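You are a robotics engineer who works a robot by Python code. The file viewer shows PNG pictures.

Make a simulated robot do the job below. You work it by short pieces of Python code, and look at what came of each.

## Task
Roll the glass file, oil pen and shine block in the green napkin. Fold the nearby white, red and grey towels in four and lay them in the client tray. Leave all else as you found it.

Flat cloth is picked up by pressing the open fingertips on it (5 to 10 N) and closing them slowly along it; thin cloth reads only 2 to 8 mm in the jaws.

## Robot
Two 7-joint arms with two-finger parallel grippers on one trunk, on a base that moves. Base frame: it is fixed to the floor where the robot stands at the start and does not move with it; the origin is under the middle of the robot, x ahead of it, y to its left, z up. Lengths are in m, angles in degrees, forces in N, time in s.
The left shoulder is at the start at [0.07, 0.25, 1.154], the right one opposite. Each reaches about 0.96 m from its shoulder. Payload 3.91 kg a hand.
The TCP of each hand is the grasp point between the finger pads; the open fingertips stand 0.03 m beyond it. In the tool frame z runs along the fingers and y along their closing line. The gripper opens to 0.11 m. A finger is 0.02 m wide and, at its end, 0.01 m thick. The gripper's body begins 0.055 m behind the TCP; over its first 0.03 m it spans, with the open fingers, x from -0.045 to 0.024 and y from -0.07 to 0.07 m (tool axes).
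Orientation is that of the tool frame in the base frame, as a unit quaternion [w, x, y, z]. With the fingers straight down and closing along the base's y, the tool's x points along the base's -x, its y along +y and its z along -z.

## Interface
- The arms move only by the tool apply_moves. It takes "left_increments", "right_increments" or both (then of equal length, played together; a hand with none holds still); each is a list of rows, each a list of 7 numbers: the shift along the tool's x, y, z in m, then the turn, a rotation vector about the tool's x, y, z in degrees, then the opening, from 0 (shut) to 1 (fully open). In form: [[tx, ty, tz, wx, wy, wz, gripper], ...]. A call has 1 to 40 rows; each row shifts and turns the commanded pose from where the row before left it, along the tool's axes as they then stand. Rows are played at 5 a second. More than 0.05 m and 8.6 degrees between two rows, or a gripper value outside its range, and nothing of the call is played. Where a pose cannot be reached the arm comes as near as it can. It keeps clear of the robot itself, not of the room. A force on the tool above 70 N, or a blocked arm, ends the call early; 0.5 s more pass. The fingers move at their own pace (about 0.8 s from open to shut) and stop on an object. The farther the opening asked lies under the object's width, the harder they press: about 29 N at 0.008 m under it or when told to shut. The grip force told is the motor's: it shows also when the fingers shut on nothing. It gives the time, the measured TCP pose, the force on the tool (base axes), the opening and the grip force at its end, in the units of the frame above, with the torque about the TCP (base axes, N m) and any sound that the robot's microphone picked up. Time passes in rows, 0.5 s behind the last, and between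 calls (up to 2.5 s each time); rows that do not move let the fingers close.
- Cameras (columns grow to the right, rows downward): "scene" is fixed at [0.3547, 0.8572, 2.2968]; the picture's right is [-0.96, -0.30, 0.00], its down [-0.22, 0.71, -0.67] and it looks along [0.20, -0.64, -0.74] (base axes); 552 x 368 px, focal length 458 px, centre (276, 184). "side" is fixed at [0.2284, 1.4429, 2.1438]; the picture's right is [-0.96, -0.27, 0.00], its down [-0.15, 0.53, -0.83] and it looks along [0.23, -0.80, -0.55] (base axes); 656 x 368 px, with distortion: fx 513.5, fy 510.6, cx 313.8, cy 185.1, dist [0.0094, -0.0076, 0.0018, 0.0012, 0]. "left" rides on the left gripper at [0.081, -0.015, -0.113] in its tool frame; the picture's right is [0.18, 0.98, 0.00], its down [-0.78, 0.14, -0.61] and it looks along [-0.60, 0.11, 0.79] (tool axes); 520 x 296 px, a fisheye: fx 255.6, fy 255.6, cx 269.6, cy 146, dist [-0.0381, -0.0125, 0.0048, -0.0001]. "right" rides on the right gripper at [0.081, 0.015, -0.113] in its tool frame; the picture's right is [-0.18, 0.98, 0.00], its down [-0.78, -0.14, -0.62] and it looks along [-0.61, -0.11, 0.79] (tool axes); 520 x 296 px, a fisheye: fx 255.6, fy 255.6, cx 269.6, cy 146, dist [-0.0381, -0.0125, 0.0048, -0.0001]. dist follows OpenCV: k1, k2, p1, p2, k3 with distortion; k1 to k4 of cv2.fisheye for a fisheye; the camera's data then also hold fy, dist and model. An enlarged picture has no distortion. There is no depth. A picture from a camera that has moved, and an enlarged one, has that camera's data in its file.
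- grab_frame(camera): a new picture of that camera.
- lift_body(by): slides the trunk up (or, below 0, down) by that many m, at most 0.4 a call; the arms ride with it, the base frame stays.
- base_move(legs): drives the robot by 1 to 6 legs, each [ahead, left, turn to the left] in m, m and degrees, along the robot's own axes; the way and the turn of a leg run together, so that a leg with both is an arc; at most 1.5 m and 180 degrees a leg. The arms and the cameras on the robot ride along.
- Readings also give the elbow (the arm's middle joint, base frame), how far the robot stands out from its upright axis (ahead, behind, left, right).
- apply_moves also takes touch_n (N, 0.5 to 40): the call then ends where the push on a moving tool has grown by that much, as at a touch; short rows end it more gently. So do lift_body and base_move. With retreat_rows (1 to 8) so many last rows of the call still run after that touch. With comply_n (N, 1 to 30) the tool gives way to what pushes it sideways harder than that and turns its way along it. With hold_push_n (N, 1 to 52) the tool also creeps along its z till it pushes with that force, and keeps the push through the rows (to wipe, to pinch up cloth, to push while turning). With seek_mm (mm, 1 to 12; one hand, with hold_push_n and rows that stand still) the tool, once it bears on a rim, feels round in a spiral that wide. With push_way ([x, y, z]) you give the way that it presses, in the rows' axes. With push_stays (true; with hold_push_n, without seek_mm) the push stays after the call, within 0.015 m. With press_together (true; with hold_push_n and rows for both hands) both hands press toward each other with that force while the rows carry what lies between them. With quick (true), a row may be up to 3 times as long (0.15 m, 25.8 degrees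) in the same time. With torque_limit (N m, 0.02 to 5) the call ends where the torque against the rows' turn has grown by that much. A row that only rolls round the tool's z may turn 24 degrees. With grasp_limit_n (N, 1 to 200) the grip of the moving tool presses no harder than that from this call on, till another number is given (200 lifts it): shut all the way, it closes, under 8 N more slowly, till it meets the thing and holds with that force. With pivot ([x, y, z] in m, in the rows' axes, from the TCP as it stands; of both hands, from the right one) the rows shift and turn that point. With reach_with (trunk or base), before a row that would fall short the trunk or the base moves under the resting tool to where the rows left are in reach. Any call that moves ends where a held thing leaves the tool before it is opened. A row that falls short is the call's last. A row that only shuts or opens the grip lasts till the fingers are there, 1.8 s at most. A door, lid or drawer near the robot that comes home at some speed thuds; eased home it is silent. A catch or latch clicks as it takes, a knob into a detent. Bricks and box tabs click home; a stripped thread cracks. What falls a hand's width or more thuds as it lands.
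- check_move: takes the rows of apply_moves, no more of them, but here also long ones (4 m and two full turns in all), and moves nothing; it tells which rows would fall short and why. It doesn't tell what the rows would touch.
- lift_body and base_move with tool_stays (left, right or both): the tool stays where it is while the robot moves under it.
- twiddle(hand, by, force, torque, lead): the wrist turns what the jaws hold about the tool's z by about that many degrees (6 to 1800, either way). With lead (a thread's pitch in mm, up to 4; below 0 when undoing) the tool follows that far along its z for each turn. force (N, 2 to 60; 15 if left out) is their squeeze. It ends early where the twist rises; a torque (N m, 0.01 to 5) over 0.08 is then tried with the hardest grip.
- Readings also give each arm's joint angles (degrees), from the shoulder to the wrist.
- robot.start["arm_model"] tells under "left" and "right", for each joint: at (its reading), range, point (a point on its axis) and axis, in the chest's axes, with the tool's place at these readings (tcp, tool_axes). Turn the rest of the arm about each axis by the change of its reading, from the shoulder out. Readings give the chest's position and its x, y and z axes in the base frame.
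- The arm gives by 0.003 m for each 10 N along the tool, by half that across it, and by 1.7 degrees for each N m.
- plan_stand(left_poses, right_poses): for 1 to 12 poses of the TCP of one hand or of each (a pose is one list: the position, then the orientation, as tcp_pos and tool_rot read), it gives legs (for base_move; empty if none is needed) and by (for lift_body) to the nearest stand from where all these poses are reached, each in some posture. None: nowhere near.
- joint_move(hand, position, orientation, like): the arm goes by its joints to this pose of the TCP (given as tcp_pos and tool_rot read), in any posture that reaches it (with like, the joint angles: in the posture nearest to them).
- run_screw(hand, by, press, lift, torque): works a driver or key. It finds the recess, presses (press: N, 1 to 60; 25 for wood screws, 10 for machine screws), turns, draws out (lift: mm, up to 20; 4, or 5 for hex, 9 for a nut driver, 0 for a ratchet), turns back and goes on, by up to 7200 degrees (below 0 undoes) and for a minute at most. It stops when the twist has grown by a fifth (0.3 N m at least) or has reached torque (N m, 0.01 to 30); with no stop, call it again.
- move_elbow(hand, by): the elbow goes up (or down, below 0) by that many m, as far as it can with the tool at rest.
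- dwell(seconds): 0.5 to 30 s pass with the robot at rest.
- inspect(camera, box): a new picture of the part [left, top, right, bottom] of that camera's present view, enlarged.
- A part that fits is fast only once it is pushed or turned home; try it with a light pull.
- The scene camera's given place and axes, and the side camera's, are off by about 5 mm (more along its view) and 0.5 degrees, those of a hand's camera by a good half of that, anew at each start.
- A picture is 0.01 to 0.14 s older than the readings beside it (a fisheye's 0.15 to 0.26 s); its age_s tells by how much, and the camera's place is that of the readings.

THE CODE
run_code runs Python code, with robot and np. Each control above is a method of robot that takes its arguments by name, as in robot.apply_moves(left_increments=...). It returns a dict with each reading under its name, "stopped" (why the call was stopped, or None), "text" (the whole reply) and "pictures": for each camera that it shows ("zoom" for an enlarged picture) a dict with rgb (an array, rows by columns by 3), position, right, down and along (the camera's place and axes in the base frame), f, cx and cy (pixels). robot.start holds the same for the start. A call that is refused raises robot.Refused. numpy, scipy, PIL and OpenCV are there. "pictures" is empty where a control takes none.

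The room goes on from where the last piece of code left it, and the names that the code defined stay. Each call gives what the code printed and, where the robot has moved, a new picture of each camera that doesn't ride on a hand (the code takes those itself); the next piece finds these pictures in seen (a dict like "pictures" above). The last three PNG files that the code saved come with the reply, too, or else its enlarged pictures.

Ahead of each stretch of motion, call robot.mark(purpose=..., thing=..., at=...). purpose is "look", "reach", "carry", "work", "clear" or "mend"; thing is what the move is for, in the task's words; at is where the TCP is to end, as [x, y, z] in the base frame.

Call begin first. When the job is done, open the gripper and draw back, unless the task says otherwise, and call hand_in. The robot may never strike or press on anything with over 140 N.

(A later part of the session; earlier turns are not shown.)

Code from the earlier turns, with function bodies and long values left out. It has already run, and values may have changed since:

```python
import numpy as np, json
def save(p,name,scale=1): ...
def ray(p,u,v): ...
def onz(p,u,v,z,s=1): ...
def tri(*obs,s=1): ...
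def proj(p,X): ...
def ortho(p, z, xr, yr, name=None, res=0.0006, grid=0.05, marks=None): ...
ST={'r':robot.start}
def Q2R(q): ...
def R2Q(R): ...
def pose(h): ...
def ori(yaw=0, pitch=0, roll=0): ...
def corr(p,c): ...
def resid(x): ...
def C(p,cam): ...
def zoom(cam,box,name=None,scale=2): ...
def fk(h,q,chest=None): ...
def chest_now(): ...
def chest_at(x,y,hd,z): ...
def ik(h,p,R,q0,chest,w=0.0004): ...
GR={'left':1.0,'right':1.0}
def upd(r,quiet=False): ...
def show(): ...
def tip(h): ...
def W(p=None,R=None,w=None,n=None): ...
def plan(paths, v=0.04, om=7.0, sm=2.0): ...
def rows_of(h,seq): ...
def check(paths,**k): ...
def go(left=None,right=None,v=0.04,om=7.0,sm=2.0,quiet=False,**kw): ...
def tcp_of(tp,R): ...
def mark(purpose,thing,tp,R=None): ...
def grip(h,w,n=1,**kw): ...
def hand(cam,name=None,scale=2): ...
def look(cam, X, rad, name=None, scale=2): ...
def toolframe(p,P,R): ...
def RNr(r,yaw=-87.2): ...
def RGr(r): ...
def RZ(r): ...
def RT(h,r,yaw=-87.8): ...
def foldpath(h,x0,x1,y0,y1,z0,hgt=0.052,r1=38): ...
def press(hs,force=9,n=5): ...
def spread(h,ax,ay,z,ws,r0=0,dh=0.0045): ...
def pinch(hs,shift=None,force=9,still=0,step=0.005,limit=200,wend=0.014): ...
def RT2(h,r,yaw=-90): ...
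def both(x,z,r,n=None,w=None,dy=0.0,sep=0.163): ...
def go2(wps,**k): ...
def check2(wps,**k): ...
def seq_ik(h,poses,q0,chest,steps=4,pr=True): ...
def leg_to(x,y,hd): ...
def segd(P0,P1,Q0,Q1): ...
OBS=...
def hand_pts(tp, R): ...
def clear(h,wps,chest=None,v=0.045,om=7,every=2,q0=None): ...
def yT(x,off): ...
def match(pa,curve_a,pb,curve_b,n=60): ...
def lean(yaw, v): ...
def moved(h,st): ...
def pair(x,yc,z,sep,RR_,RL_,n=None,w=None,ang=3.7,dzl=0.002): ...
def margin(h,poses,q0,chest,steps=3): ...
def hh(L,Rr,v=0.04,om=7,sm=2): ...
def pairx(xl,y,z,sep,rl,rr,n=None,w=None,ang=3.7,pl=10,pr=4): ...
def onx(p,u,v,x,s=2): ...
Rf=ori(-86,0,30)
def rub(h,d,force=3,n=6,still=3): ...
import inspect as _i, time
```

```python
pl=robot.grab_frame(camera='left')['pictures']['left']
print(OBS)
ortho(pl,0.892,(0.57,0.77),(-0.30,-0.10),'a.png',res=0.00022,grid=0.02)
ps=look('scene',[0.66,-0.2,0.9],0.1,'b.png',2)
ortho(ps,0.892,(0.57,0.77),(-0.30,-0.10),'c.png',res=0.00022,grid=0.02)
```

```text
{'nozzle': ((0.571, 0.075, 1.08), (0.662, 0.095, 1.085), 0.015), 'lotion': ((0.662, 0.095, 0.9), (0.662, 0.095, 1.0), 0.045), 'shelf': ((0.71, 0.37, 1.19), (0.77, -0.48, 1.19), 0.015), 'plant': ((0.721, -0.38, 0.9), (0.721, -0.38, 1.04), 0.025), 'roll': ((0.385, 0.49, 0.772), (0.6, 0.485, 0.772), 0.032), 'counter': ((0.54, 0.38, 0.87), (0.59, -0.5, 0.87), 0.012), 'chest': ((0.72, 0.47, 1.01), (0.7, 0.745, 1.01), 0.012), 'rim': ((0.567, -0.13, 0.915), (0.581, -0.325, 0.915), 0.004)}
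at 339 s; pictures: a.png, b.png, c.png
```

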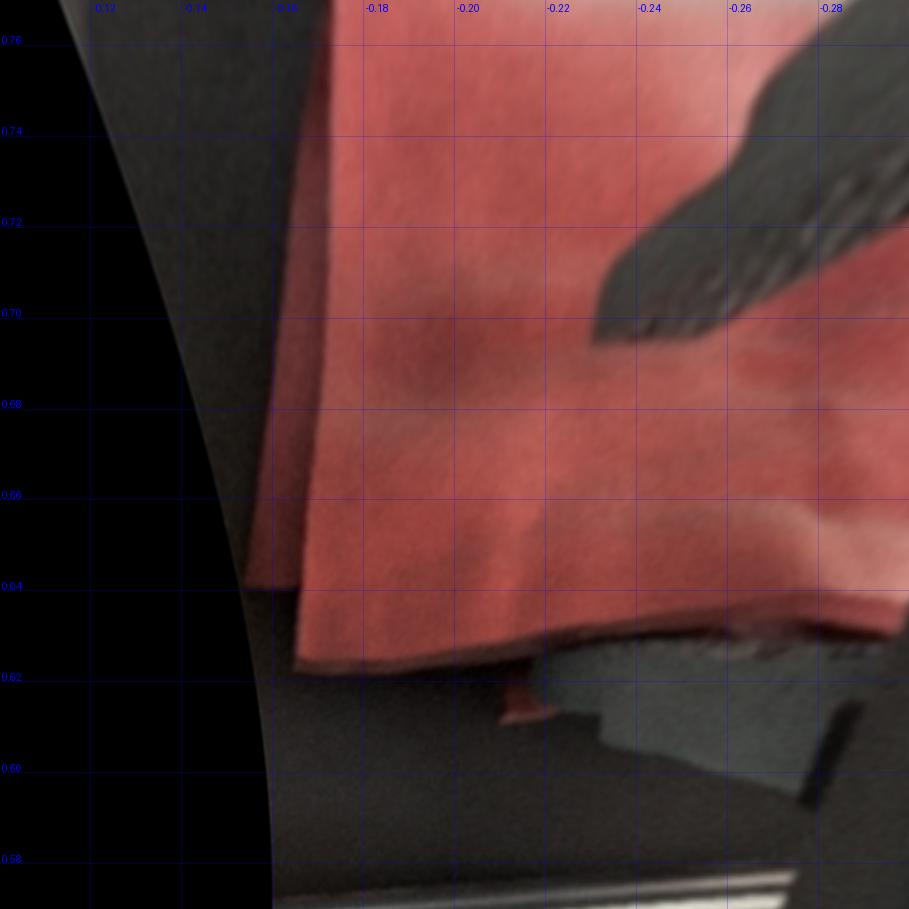

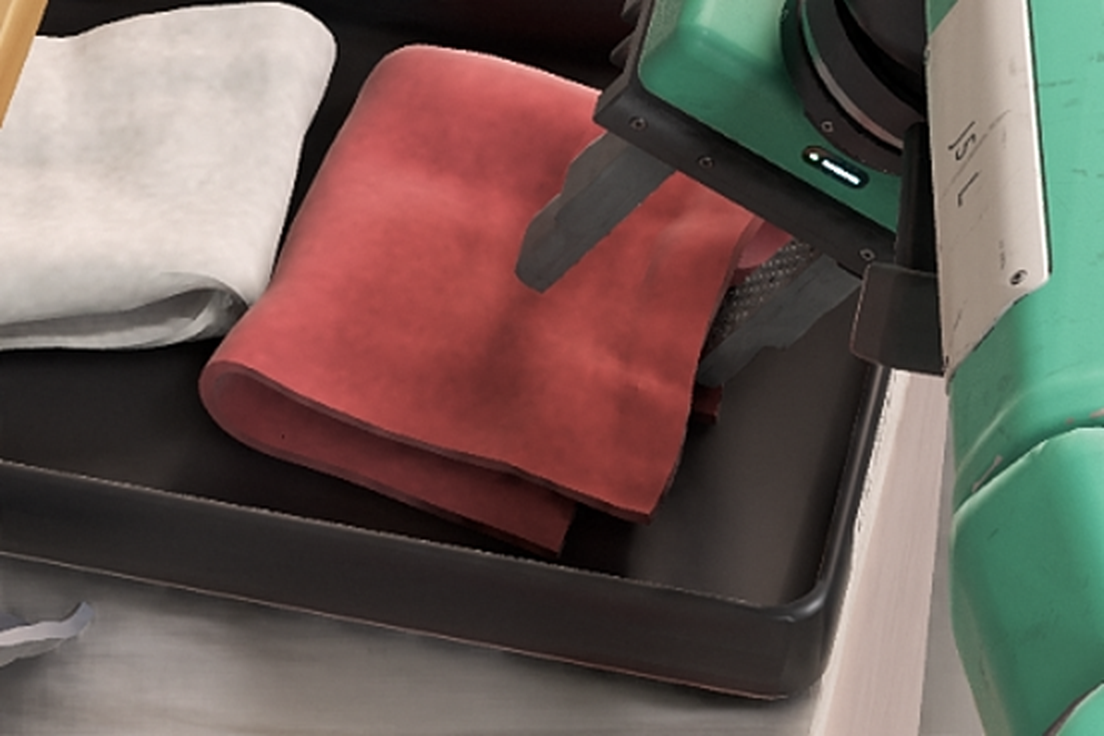

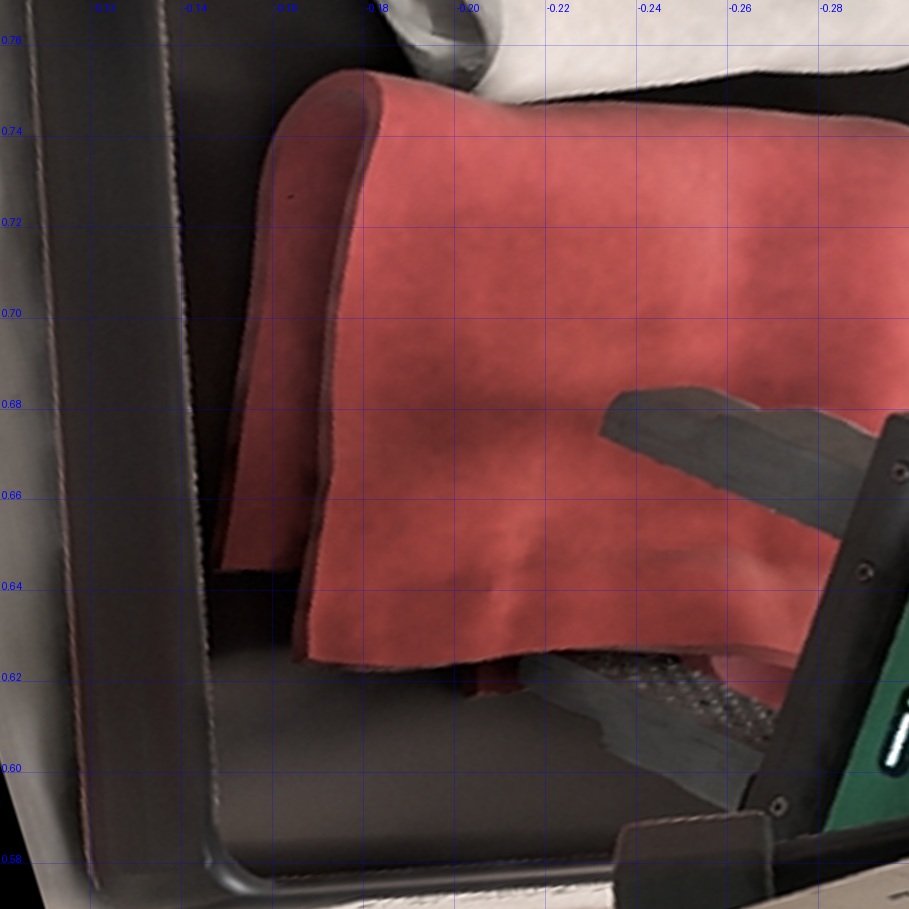

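```python
def byA(a,R,w,n=None): return W(np.array(a)+R.apply([0,w/2,0]),R,w,n)
wA=0.066
wps=[byA((0.6225,-0.2222,0.9005),ori(-80,0,28),0.046,2),byA((0.6195,-0.2212,0.8995),ori(-52,0,21),0.056),byA((0.6185,-0.2205,0.898),ori(-24,0,12),wA),byA((0.6185,-0.2205,0.8955),ori(-24,0,0),wA,3)]
check({'left':wps}); clear('left',wps)
print([w['p'] for w in wps])
```

```text
16 rows: every row is in reach
end q [ 82.  28. -88.  81.  83. -87.  33.] joint margin 24.0
   nozzle (np.float64(0.058), 'fore', 14, array([0.414, 0.106, 1.141]))
   lotion (np.float64(0.141), 'fore', 14, array([0.414, 0.106, 1.141]))
   shelf (np.float64(0.075), 'fore', 14, array([0.414, 0.106, 1.141]))
   plant (np.float64(0.1), 'hand', 10, array([0.424, 0.082, 1.16 ]))
   roll (np.float64(0.441), 'upper', 15, array([0.413, 0.108, 1.139]))
   counter (np.float64(0.044), 'hand', 14, array([0.414, 0.106, 1.141]))
   chest (np.float64(0.422), 'upper', 14, array([0.414, 0.106, 1.141]))
   rim (np.float64(0.037), 'hand', 0, array([0.415, 0.112, 1.181]))
[array([ 0.6425, -0.2187,  0.9113]), array([ 0.6401, -0.2051,  0.9095]), array([ 0.6316, -0.191 ,  0.9049]), array([ 0.6319, -0.1904,  0.8955])]
at 339 s; pictures: scene, side
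```

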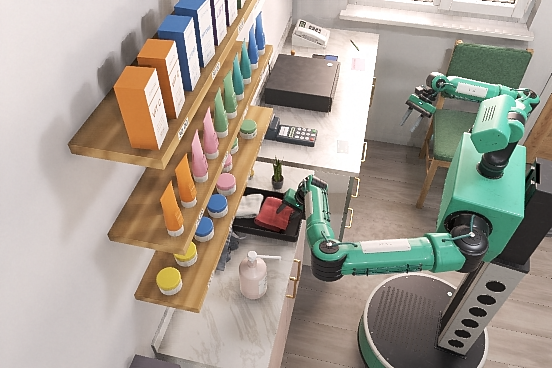

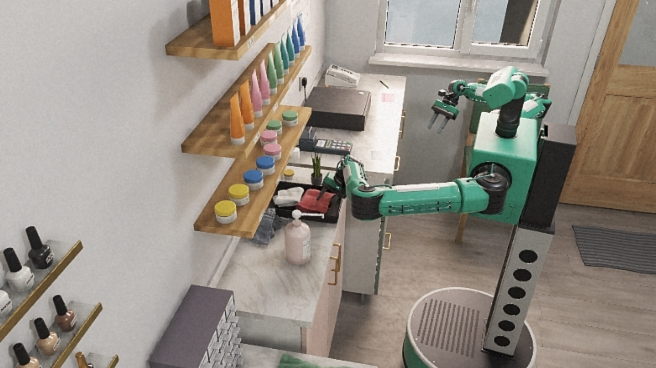

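```python
mark('mend','red towel',(0.632,-0.190,0.893),ori(-24,0,0))
go(left=wps)
pl=hand('left','a.png',2)
look('scene',[0.66,-0.2,0.9],0.1,'b.png',2)
ortho(pl,0.892,(0.57,0.77),(-0.30,-0.10),'c.png',res=0.00022,grid=0.02)
```

```text
t 342.6 stopped None base [-0.0468, -0.2755, -4.6] chest z 1.1888
left tip [ 0.6322 -0.1902  0.8955] z [ 0. -0. -1.] y [ 0.4   0.92 -0.  ] F [0.3, -0.9, 3.0] w 0.0655 gf 0.1 q [81.6, 28.8, -87.6, 81.4, 82.9, -86.8, 33.4] elb [0.4121, 0.112, 1.137]
right tip [ 0.2571 -0.7104  1.0481] z [ 0.35  0.51 -0.78] y [ 0.88 -0.47  0.08] F [0.3, 0.0, -0.1] w 0.04 gf 0.1 q [104.6, 116.4, -93.4, 133.9, -62.0, 72.5, -51.4] elb [-0.181, -0.8861, 1.148]
  > left joints allow a turn about the tool's z of: [200.0, -140.0]
at 343 s; pictures: scene, side, a.png, b.png, c.png
```

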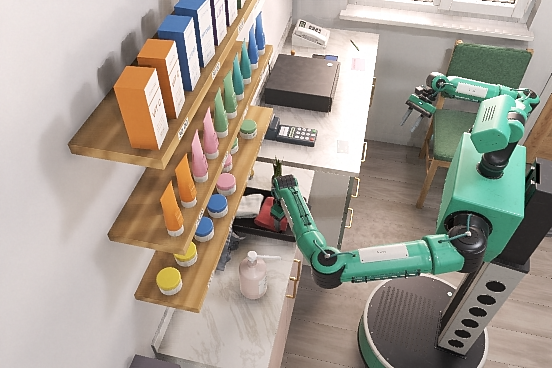

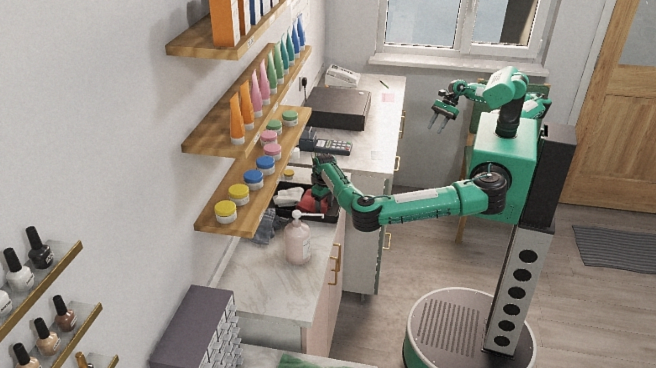

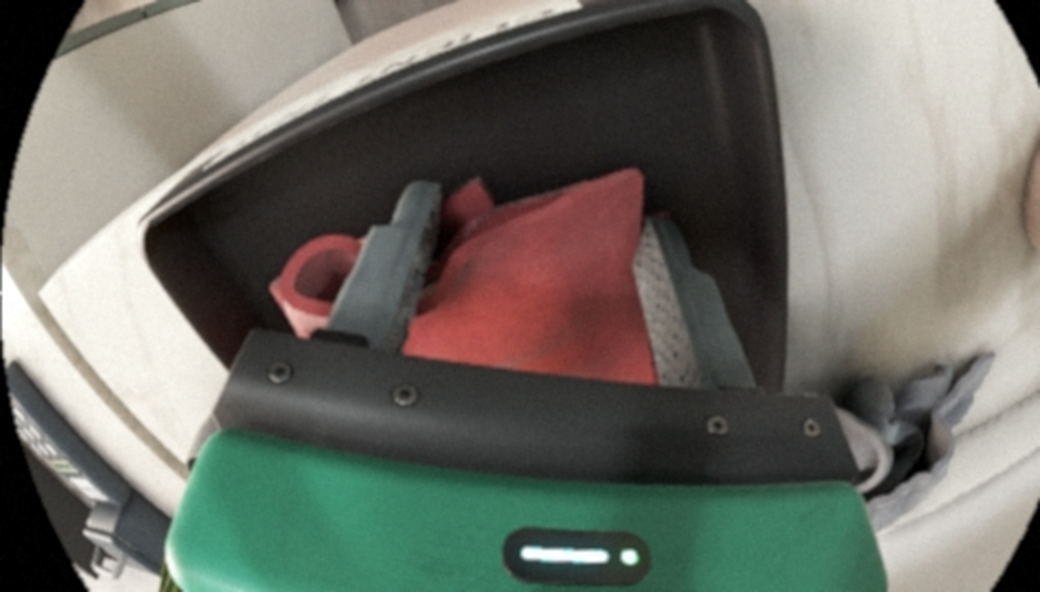

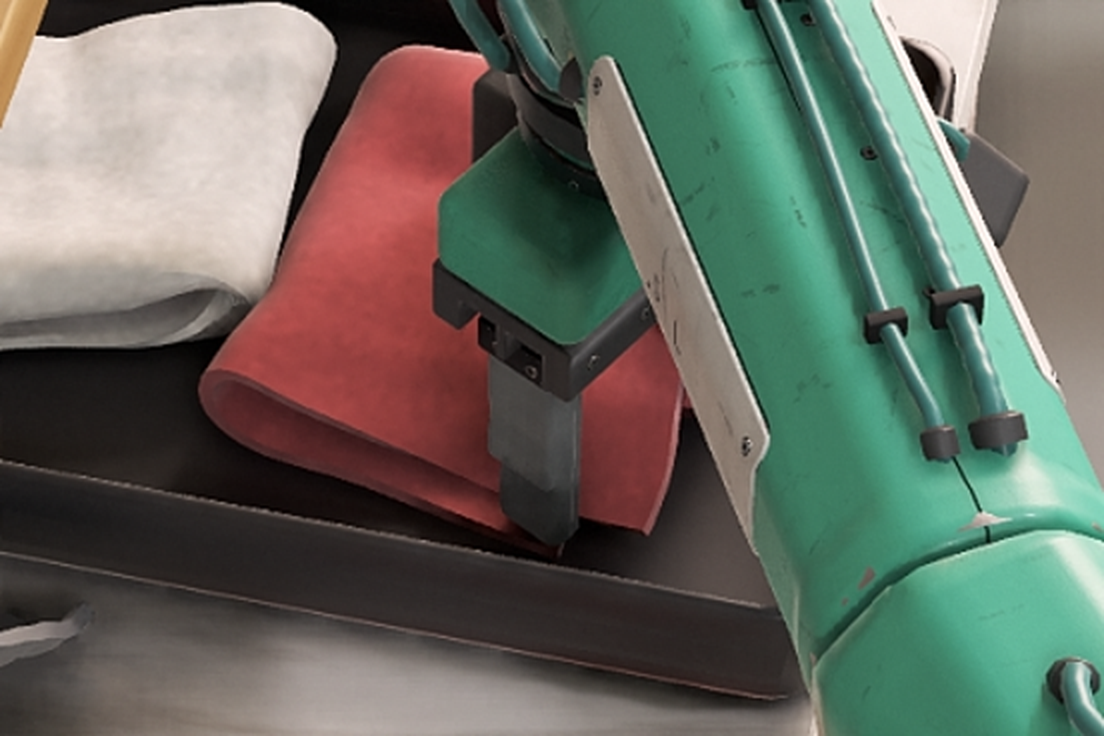

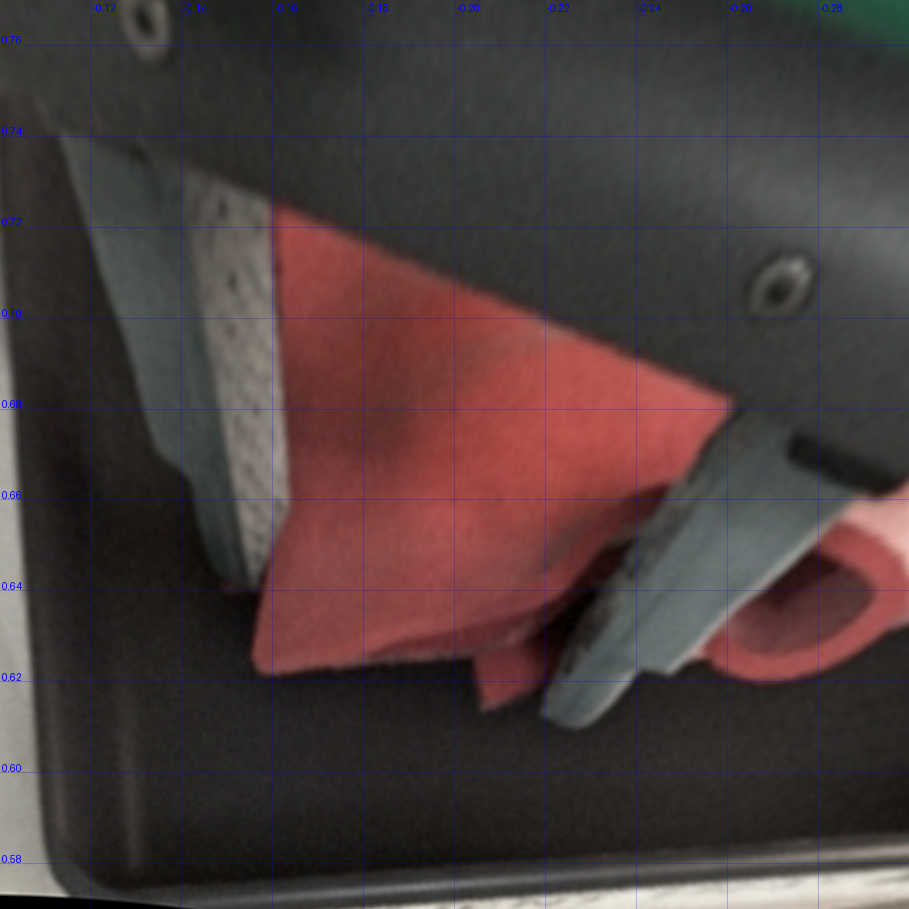

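```python
print(ST['r']['left_wrist_force'],ST['r']['left_wrist_torque'])
press('left',7,4)
print(ST['r']['left_wrist_force'],ST['r']['left_wrist_torque'])
pl=hand('left','a.png',2)
```

```text
[0.3, -0.9, 3.0] [0.06, 0.03, -0.02]
left tip [ 0.6321 -0.1907  0.8945] F [ 0.6511  0.7833 -4.0066] T [-0.1594 -0.0391 -0.0188] bears at y=0.0339 of +-0.0368
[0.0, 0.1, 7.0] [0.19, -0.07, 0.0]
at 344 s; pictures: scene, side, a.png
```

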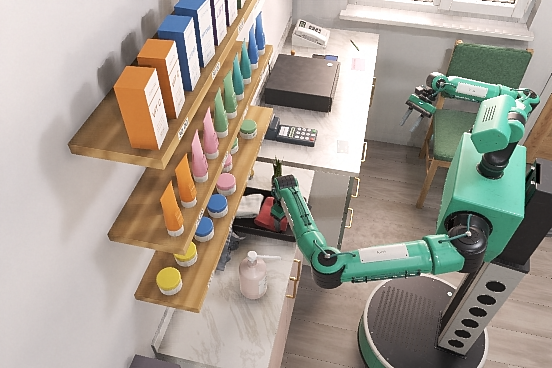

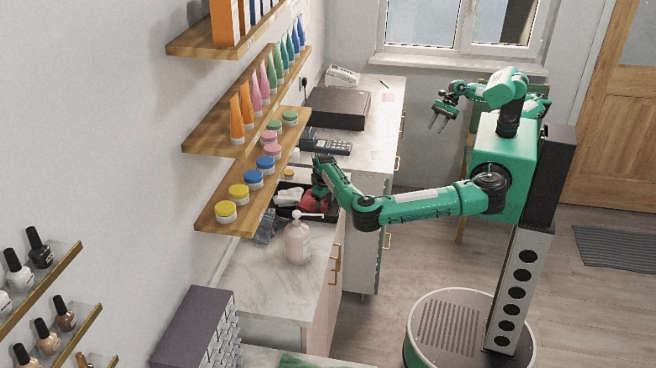

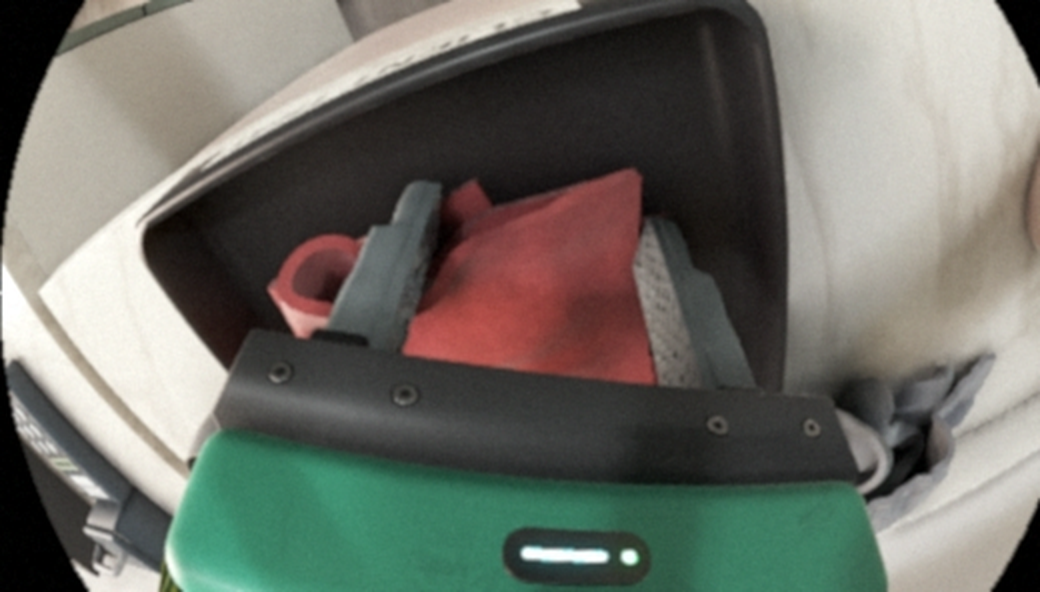

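```python
def bears(h):
    r=ST['r'];p,R=pose(h);F=R.inv().apply(np.array(r[h+'_wrist_force']));T=R.inv().apply(np.array(r[h+'_wrist_torque']))
    print('F',F,'T',T,'bears y=%.4f x=%.4f'%((T[0]+0.03*F[1])/F[2],-(T[1]-0.03*F[0])/F[2]))
bears('left')
g=GR['left']
r=robot.apply_moves(left_increments=[[0,0,0,-1.0,0,0,g]]*3+[[0,0,0,0,0,0,g]]*2,pivot=[0,0.034,0.03],hold_push_n=7);upd(r)
bears('left')
pl=hand('left','a.png',2)
```

```text
F [-0.0066  0.0728 -7.0003] T [-0.2021  0.0126  0.0013] bears y=0.0286 x=0.0018
t 344.7 stopped None base [-0.0468, -0.2755, -4.6] chest z 1.1889
left tip [ 0.632  -0.191   0.8941] z [ 0.02  0.04 -1.  ] y [0.4  0.91 0.05] F [0.1, 1.1, 8.7] w 0.0655 gf 0.0 q [82.1, 27.7, -88.7, 81.5, 81.0, -87.8, 34.9] elb [0.4151, 0.1059, 1.1391]
right tip [ 0.257  -0.7101  1.0484] z [ 0.36  0.51 -0.78] y [ 0.88 -0.48  0.09] F [0.3, 0.0, -0.1] w 0.04 gf 0.2 q [104.6, 116.3, -93.5, 133.9, -62.1, 72.5, -51.4] elb [-0.1799, -0.8859, 1.1481]
  > left joints allow a turn about the tool's z of: [200.0, -140.0]
F [ 0.3131  1.4631 -8.6412] T [0.1106 0.0275 0.0109] bears y=-0.0179 x=0.0021
at 345 s; pictures: scene, side, a.png
```

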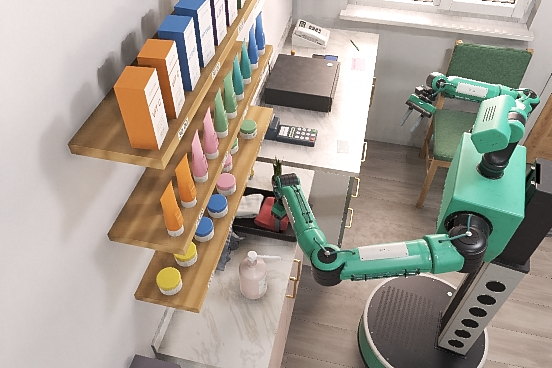

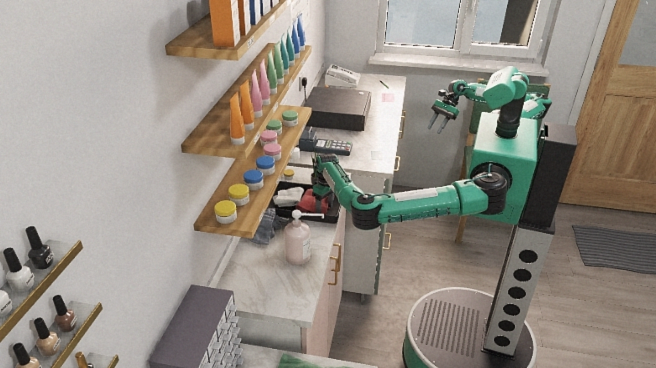

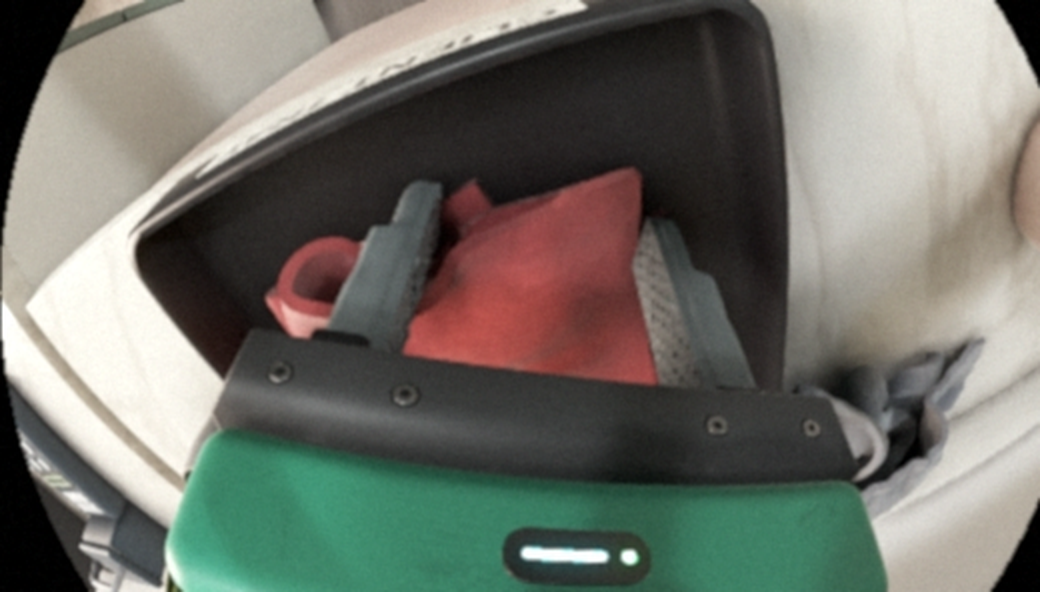

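```python
def draw(h,w1,roll,force=6,step=0.004):
    w0=GR[h]*0.11;n=max(1,int(round((w0-w1)/step)))
    rows=[[0,(w0-w1)/2/n,0,-roll/n,0,0,(w0+(w1-w0)*(i+1)/n)/0.11] for i in range(n)]
    r=robot.apply_moves(hold_push_n=force,pivot=[0,0,0.03],**{h+'_increments':rows});GR[h]=w1/0.11;upd(r);bears(h)
draw('left',0.046,0.6)
pl=hand('left','a.png',2)
look('scene',[0.66,-0.2,0.9],0.1,'b.png',2)
ortho(pl,0.892,(0.57,0.77),(-0.30,-0.10),'c.png',res=0.00022,grid=0.02)
```

```text
t 346.1 stopped None base [-0.0468, -0.2755, -4.6] chest z 1.1889
left tip [ 0.6356 -0.183   0.8943] z [ 0.02  0.05 -1.  ] y [0.41 0.91 0.05] F [0.5, -1.7, 5.4] w 0.0455 gf 0.5 q [82.1, 28.3, -88.7, 81.2, 80.9, -88.1, 33.5] elb [0.414, 0.109, 1.1402]
right tip [ 0.257  -0.7104  1.0482] z [ 0.35  0.51 -0.78] y [ 0.88 -0.47  0.08] F [0.2, -0.1, -0.1] w 0.04 gf 0.1 q [104.6, 116.3, -93.4, 133.9, -62.1, 72.5, -51.4] elb [-0.1811, -0.886, 1.148]
  > left joints allow a turn about the tool's z of: [200.0, -140.0]
F [-1.1587 -1.0544 -5.4631] T [0.0844 0.0163 0.0108] bears y=-0.0097 x=0.0093
at 346 s; pictures: scene, side, a.png, b.png, c.png
```

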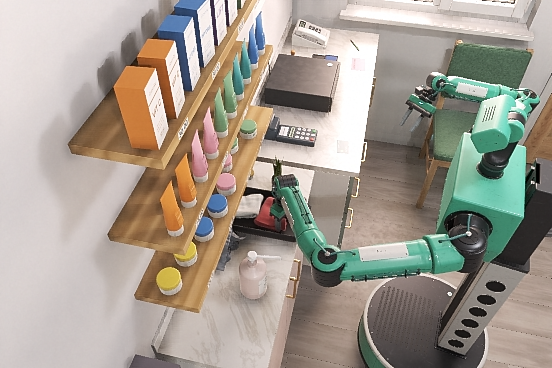

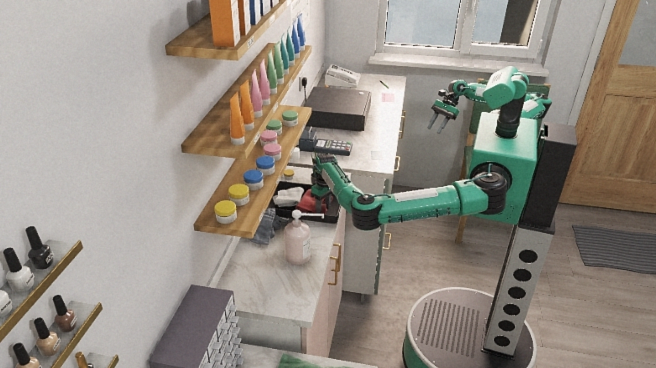

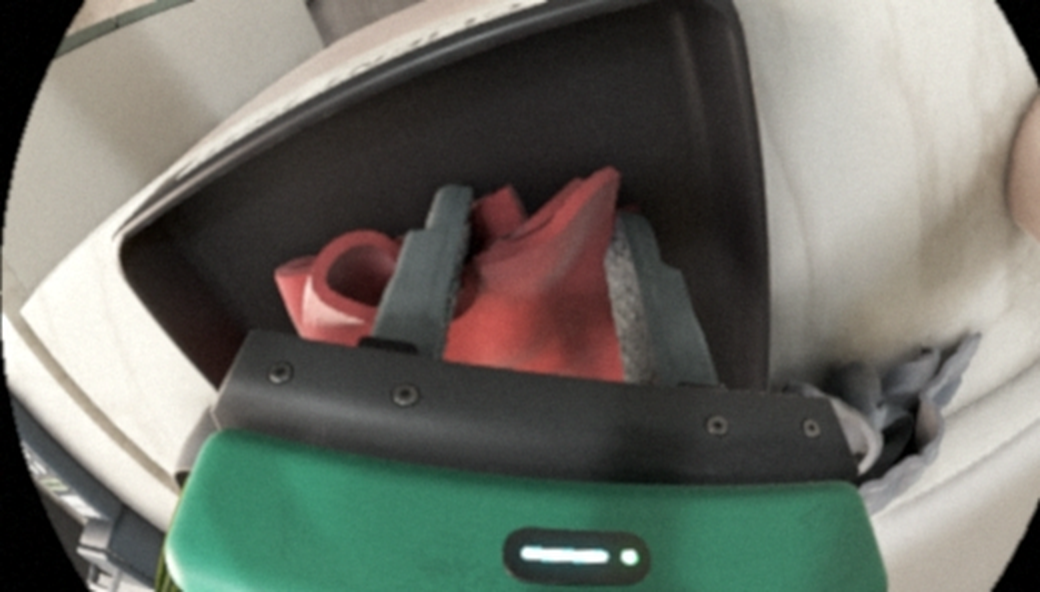

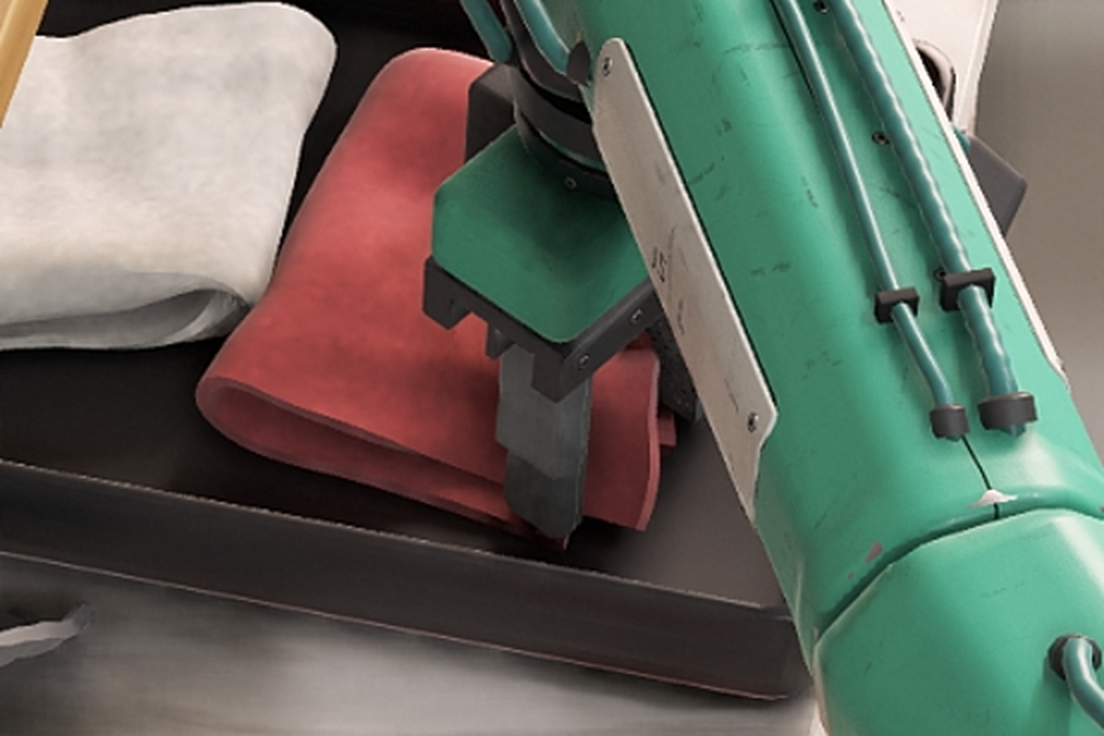

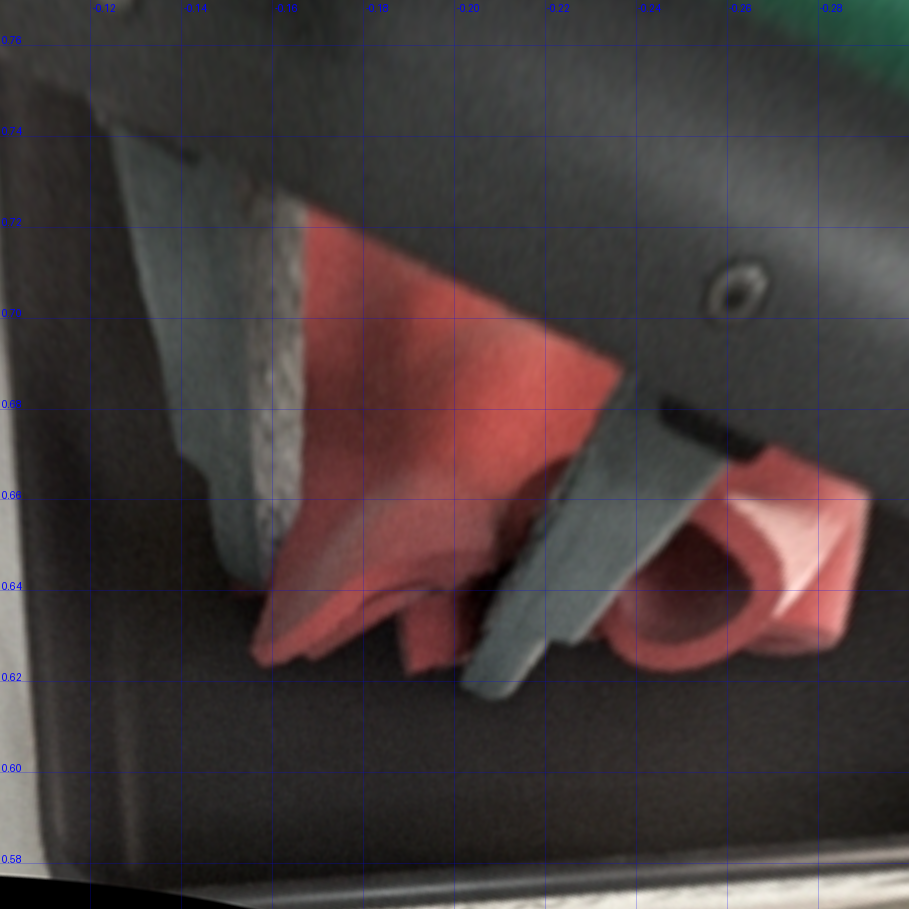

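```python
look('side',[0.66,-0.2,0.9],0.08,'a.png',2)
zoom('left',[120,60,350,190],'b.png',2)
hand('right','c.png',2)
```

```text
at 346 s; pictures: a.png, b.png, c.png
```

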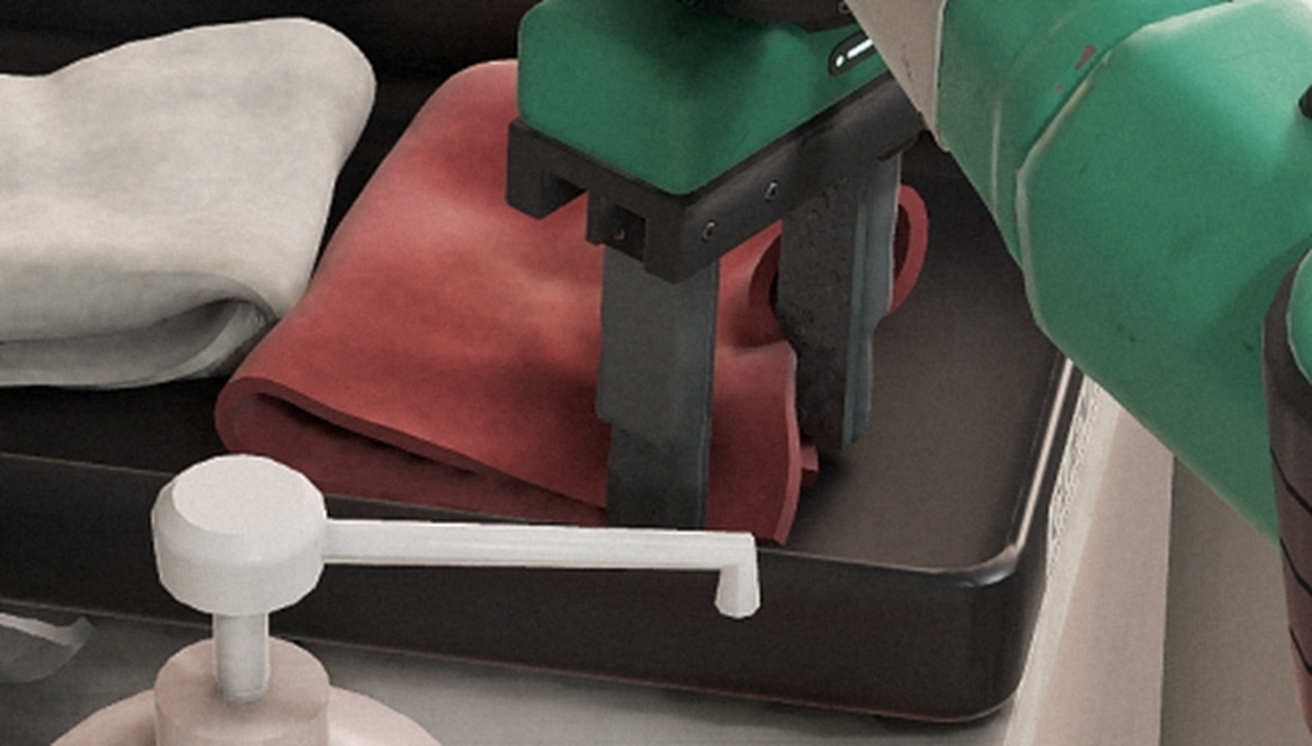

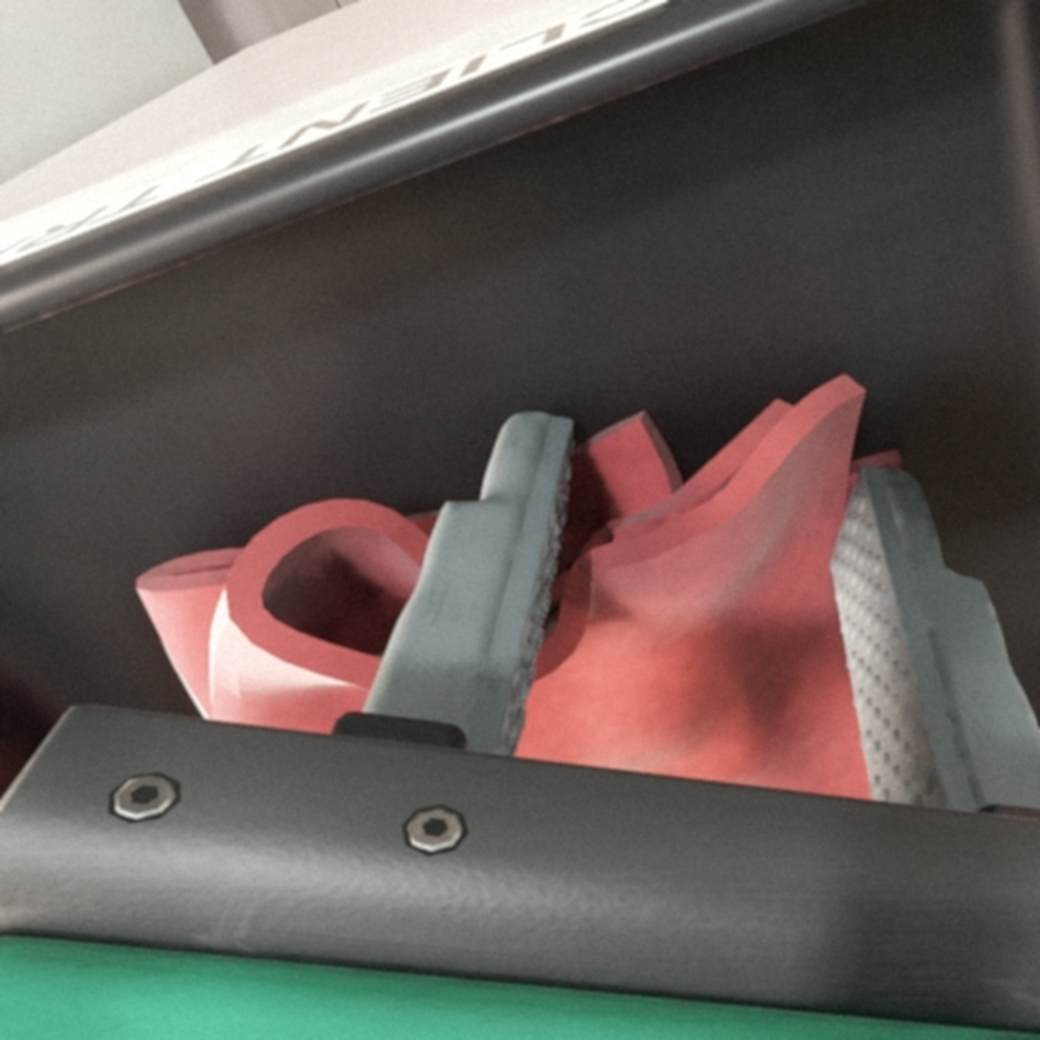

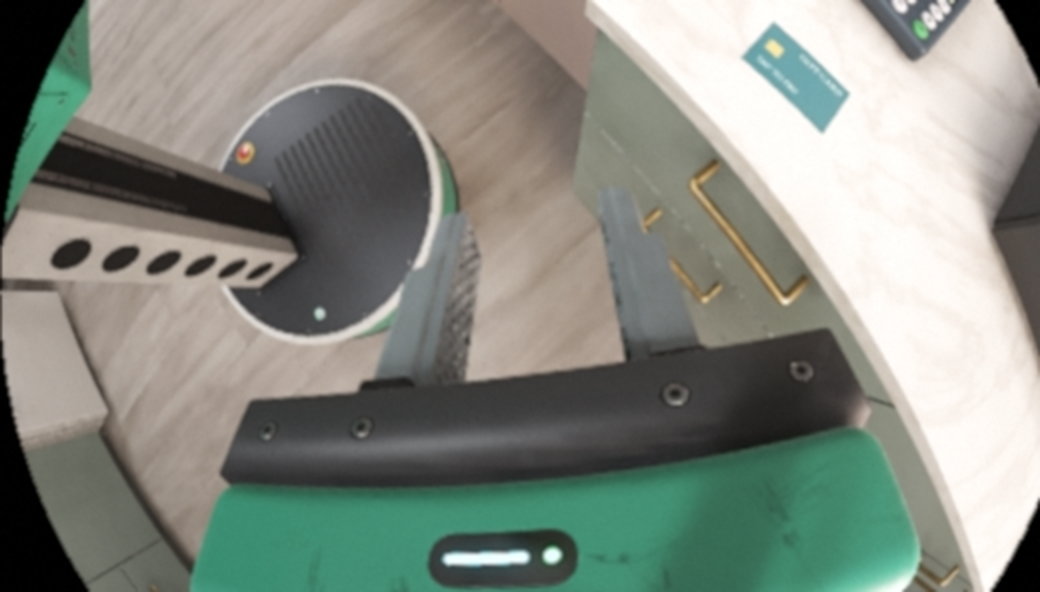

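```python
draw('left',0.031,0.5)
zoom('left',[120,60,350,190],'a.png',2)
```

```text
t 347.4 stopped None base [-0.0468, -0.2755, -4.6] chest z 1.1889
left tip [ 0.6386 -0.175   0.8944] z [ 0.03  0.06 -1.  ] y [0.41 0.91 0.06] F [0.1, -1.1, 4.6] w 0.0304 gf 0.4 q [82.2, 29.0, -88.8, 81.4, 80.3, -87.9, 33.3] elb [0.412, 0.1141, 1.1408]
right tip [ 0.2571 -0.7103  1.0482] z [ 0.35  0.51 -0.78] y [ 0.88 -0.47  0.08] F [0.3, 0.0, -0.1] w 0.04 gf 0.1 q [104.6, 116.3, -93.4, 133.9, -62.0, 72.5, -51.4] elb [-0.1811, -0.886, 1.148]
  > left joints allow a turn about the tool's z of: [200.0, -140.0]
F [-0.5698 -0.6644 -4.6491] T [0.0692 0.056  0.0132] bears y=-0.0106 x=0.0157
at 347 s; pictures: scene, side, a.png
```

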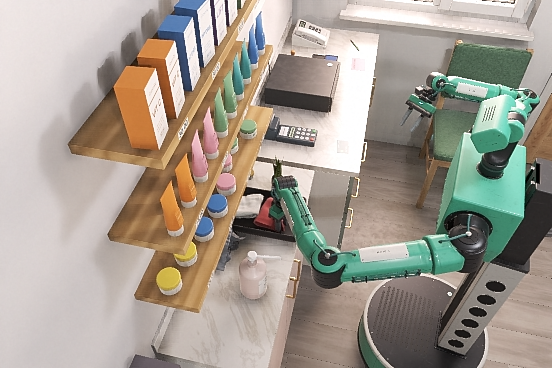

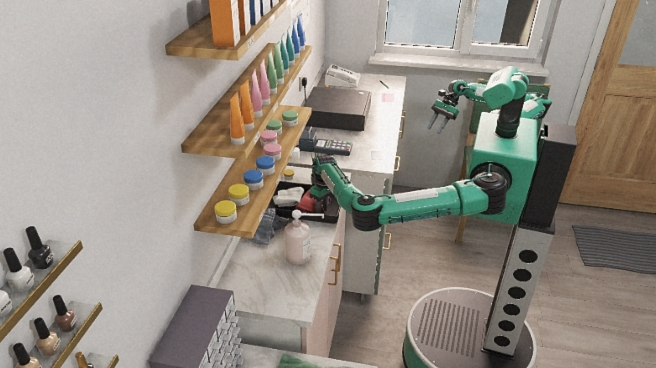

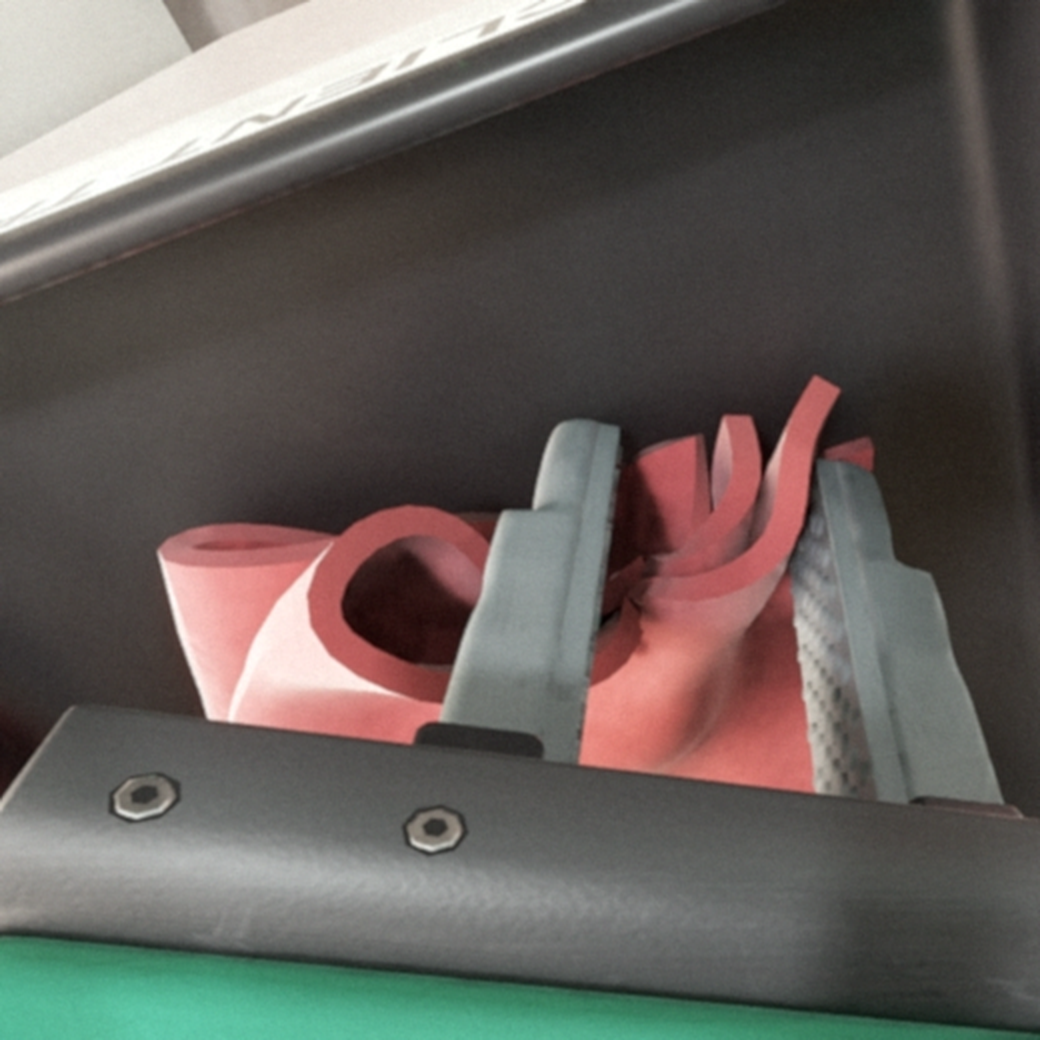

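```python
p,R=pose('left');b=tip('left')+R.apply([0,0.031/2,0]);print(b)
def byB(b,R,w,n=None): return W(np.array(b)-R.apply([0,w/2,0]),R,w,n)
mark('clear','red towel',(0.615,-0.195,0.96),ori(-24,0,0))
go(left=[byB(b+[0,0,0.0003],ori(-24,0,-4.5),0.031,2),byB(b+[0,0,0.0003],ori(-24,0,-3),0.07,5),byB(b+[0,0,0.02],ori(-24,0,-3),0.072,2),W((0.615,-0.195,0.96),ori(-24,5,0),0.06,3)],sm=1.5)
pl=hand('left','a.png',2)
look('scene',[0.70,-0.2,0.9],0.12,'b.png',2)
look('side',[0.72,-0.2,0.9],0.12,'c.png',2)
```

```text
[ 0.6449 -0.1609  0.8954]
t 350.6 stopped None base [-0.0468, -0.2755, -4.6] chest z 1.1891
left tip [ 0.6157 -0.1949  0.9577] z [ 0.07 -0.03 -1.  ] y [0.41 0.91 0.  ] F [0.6, -0.4, -0.2] w 0.0615 gf 0.1 q [85.5, 31.8, -85.0, 89.8, 83.1, -88.7, 38.2] elb [0.4072, 0.1318, 1.1631]
right tip [ 0.2574 -0.7102  1.0482] z [ 0.35  0.51 -0.78] y [ 0.88 -0.47  0.09] F [0.3, 0.0, -0.1] w 0.04 gf 0.0 q [104.6, 116.4, -93.5, 133.9, -62.1, 72.5, -51.5] elb [-0.1811, -0.886, 1.148]
  > left joints allow a turn about the tool's z of: [210.0, -130.0]
at 351 s; pictures: scene, side, a.png, b.png, c.png
```

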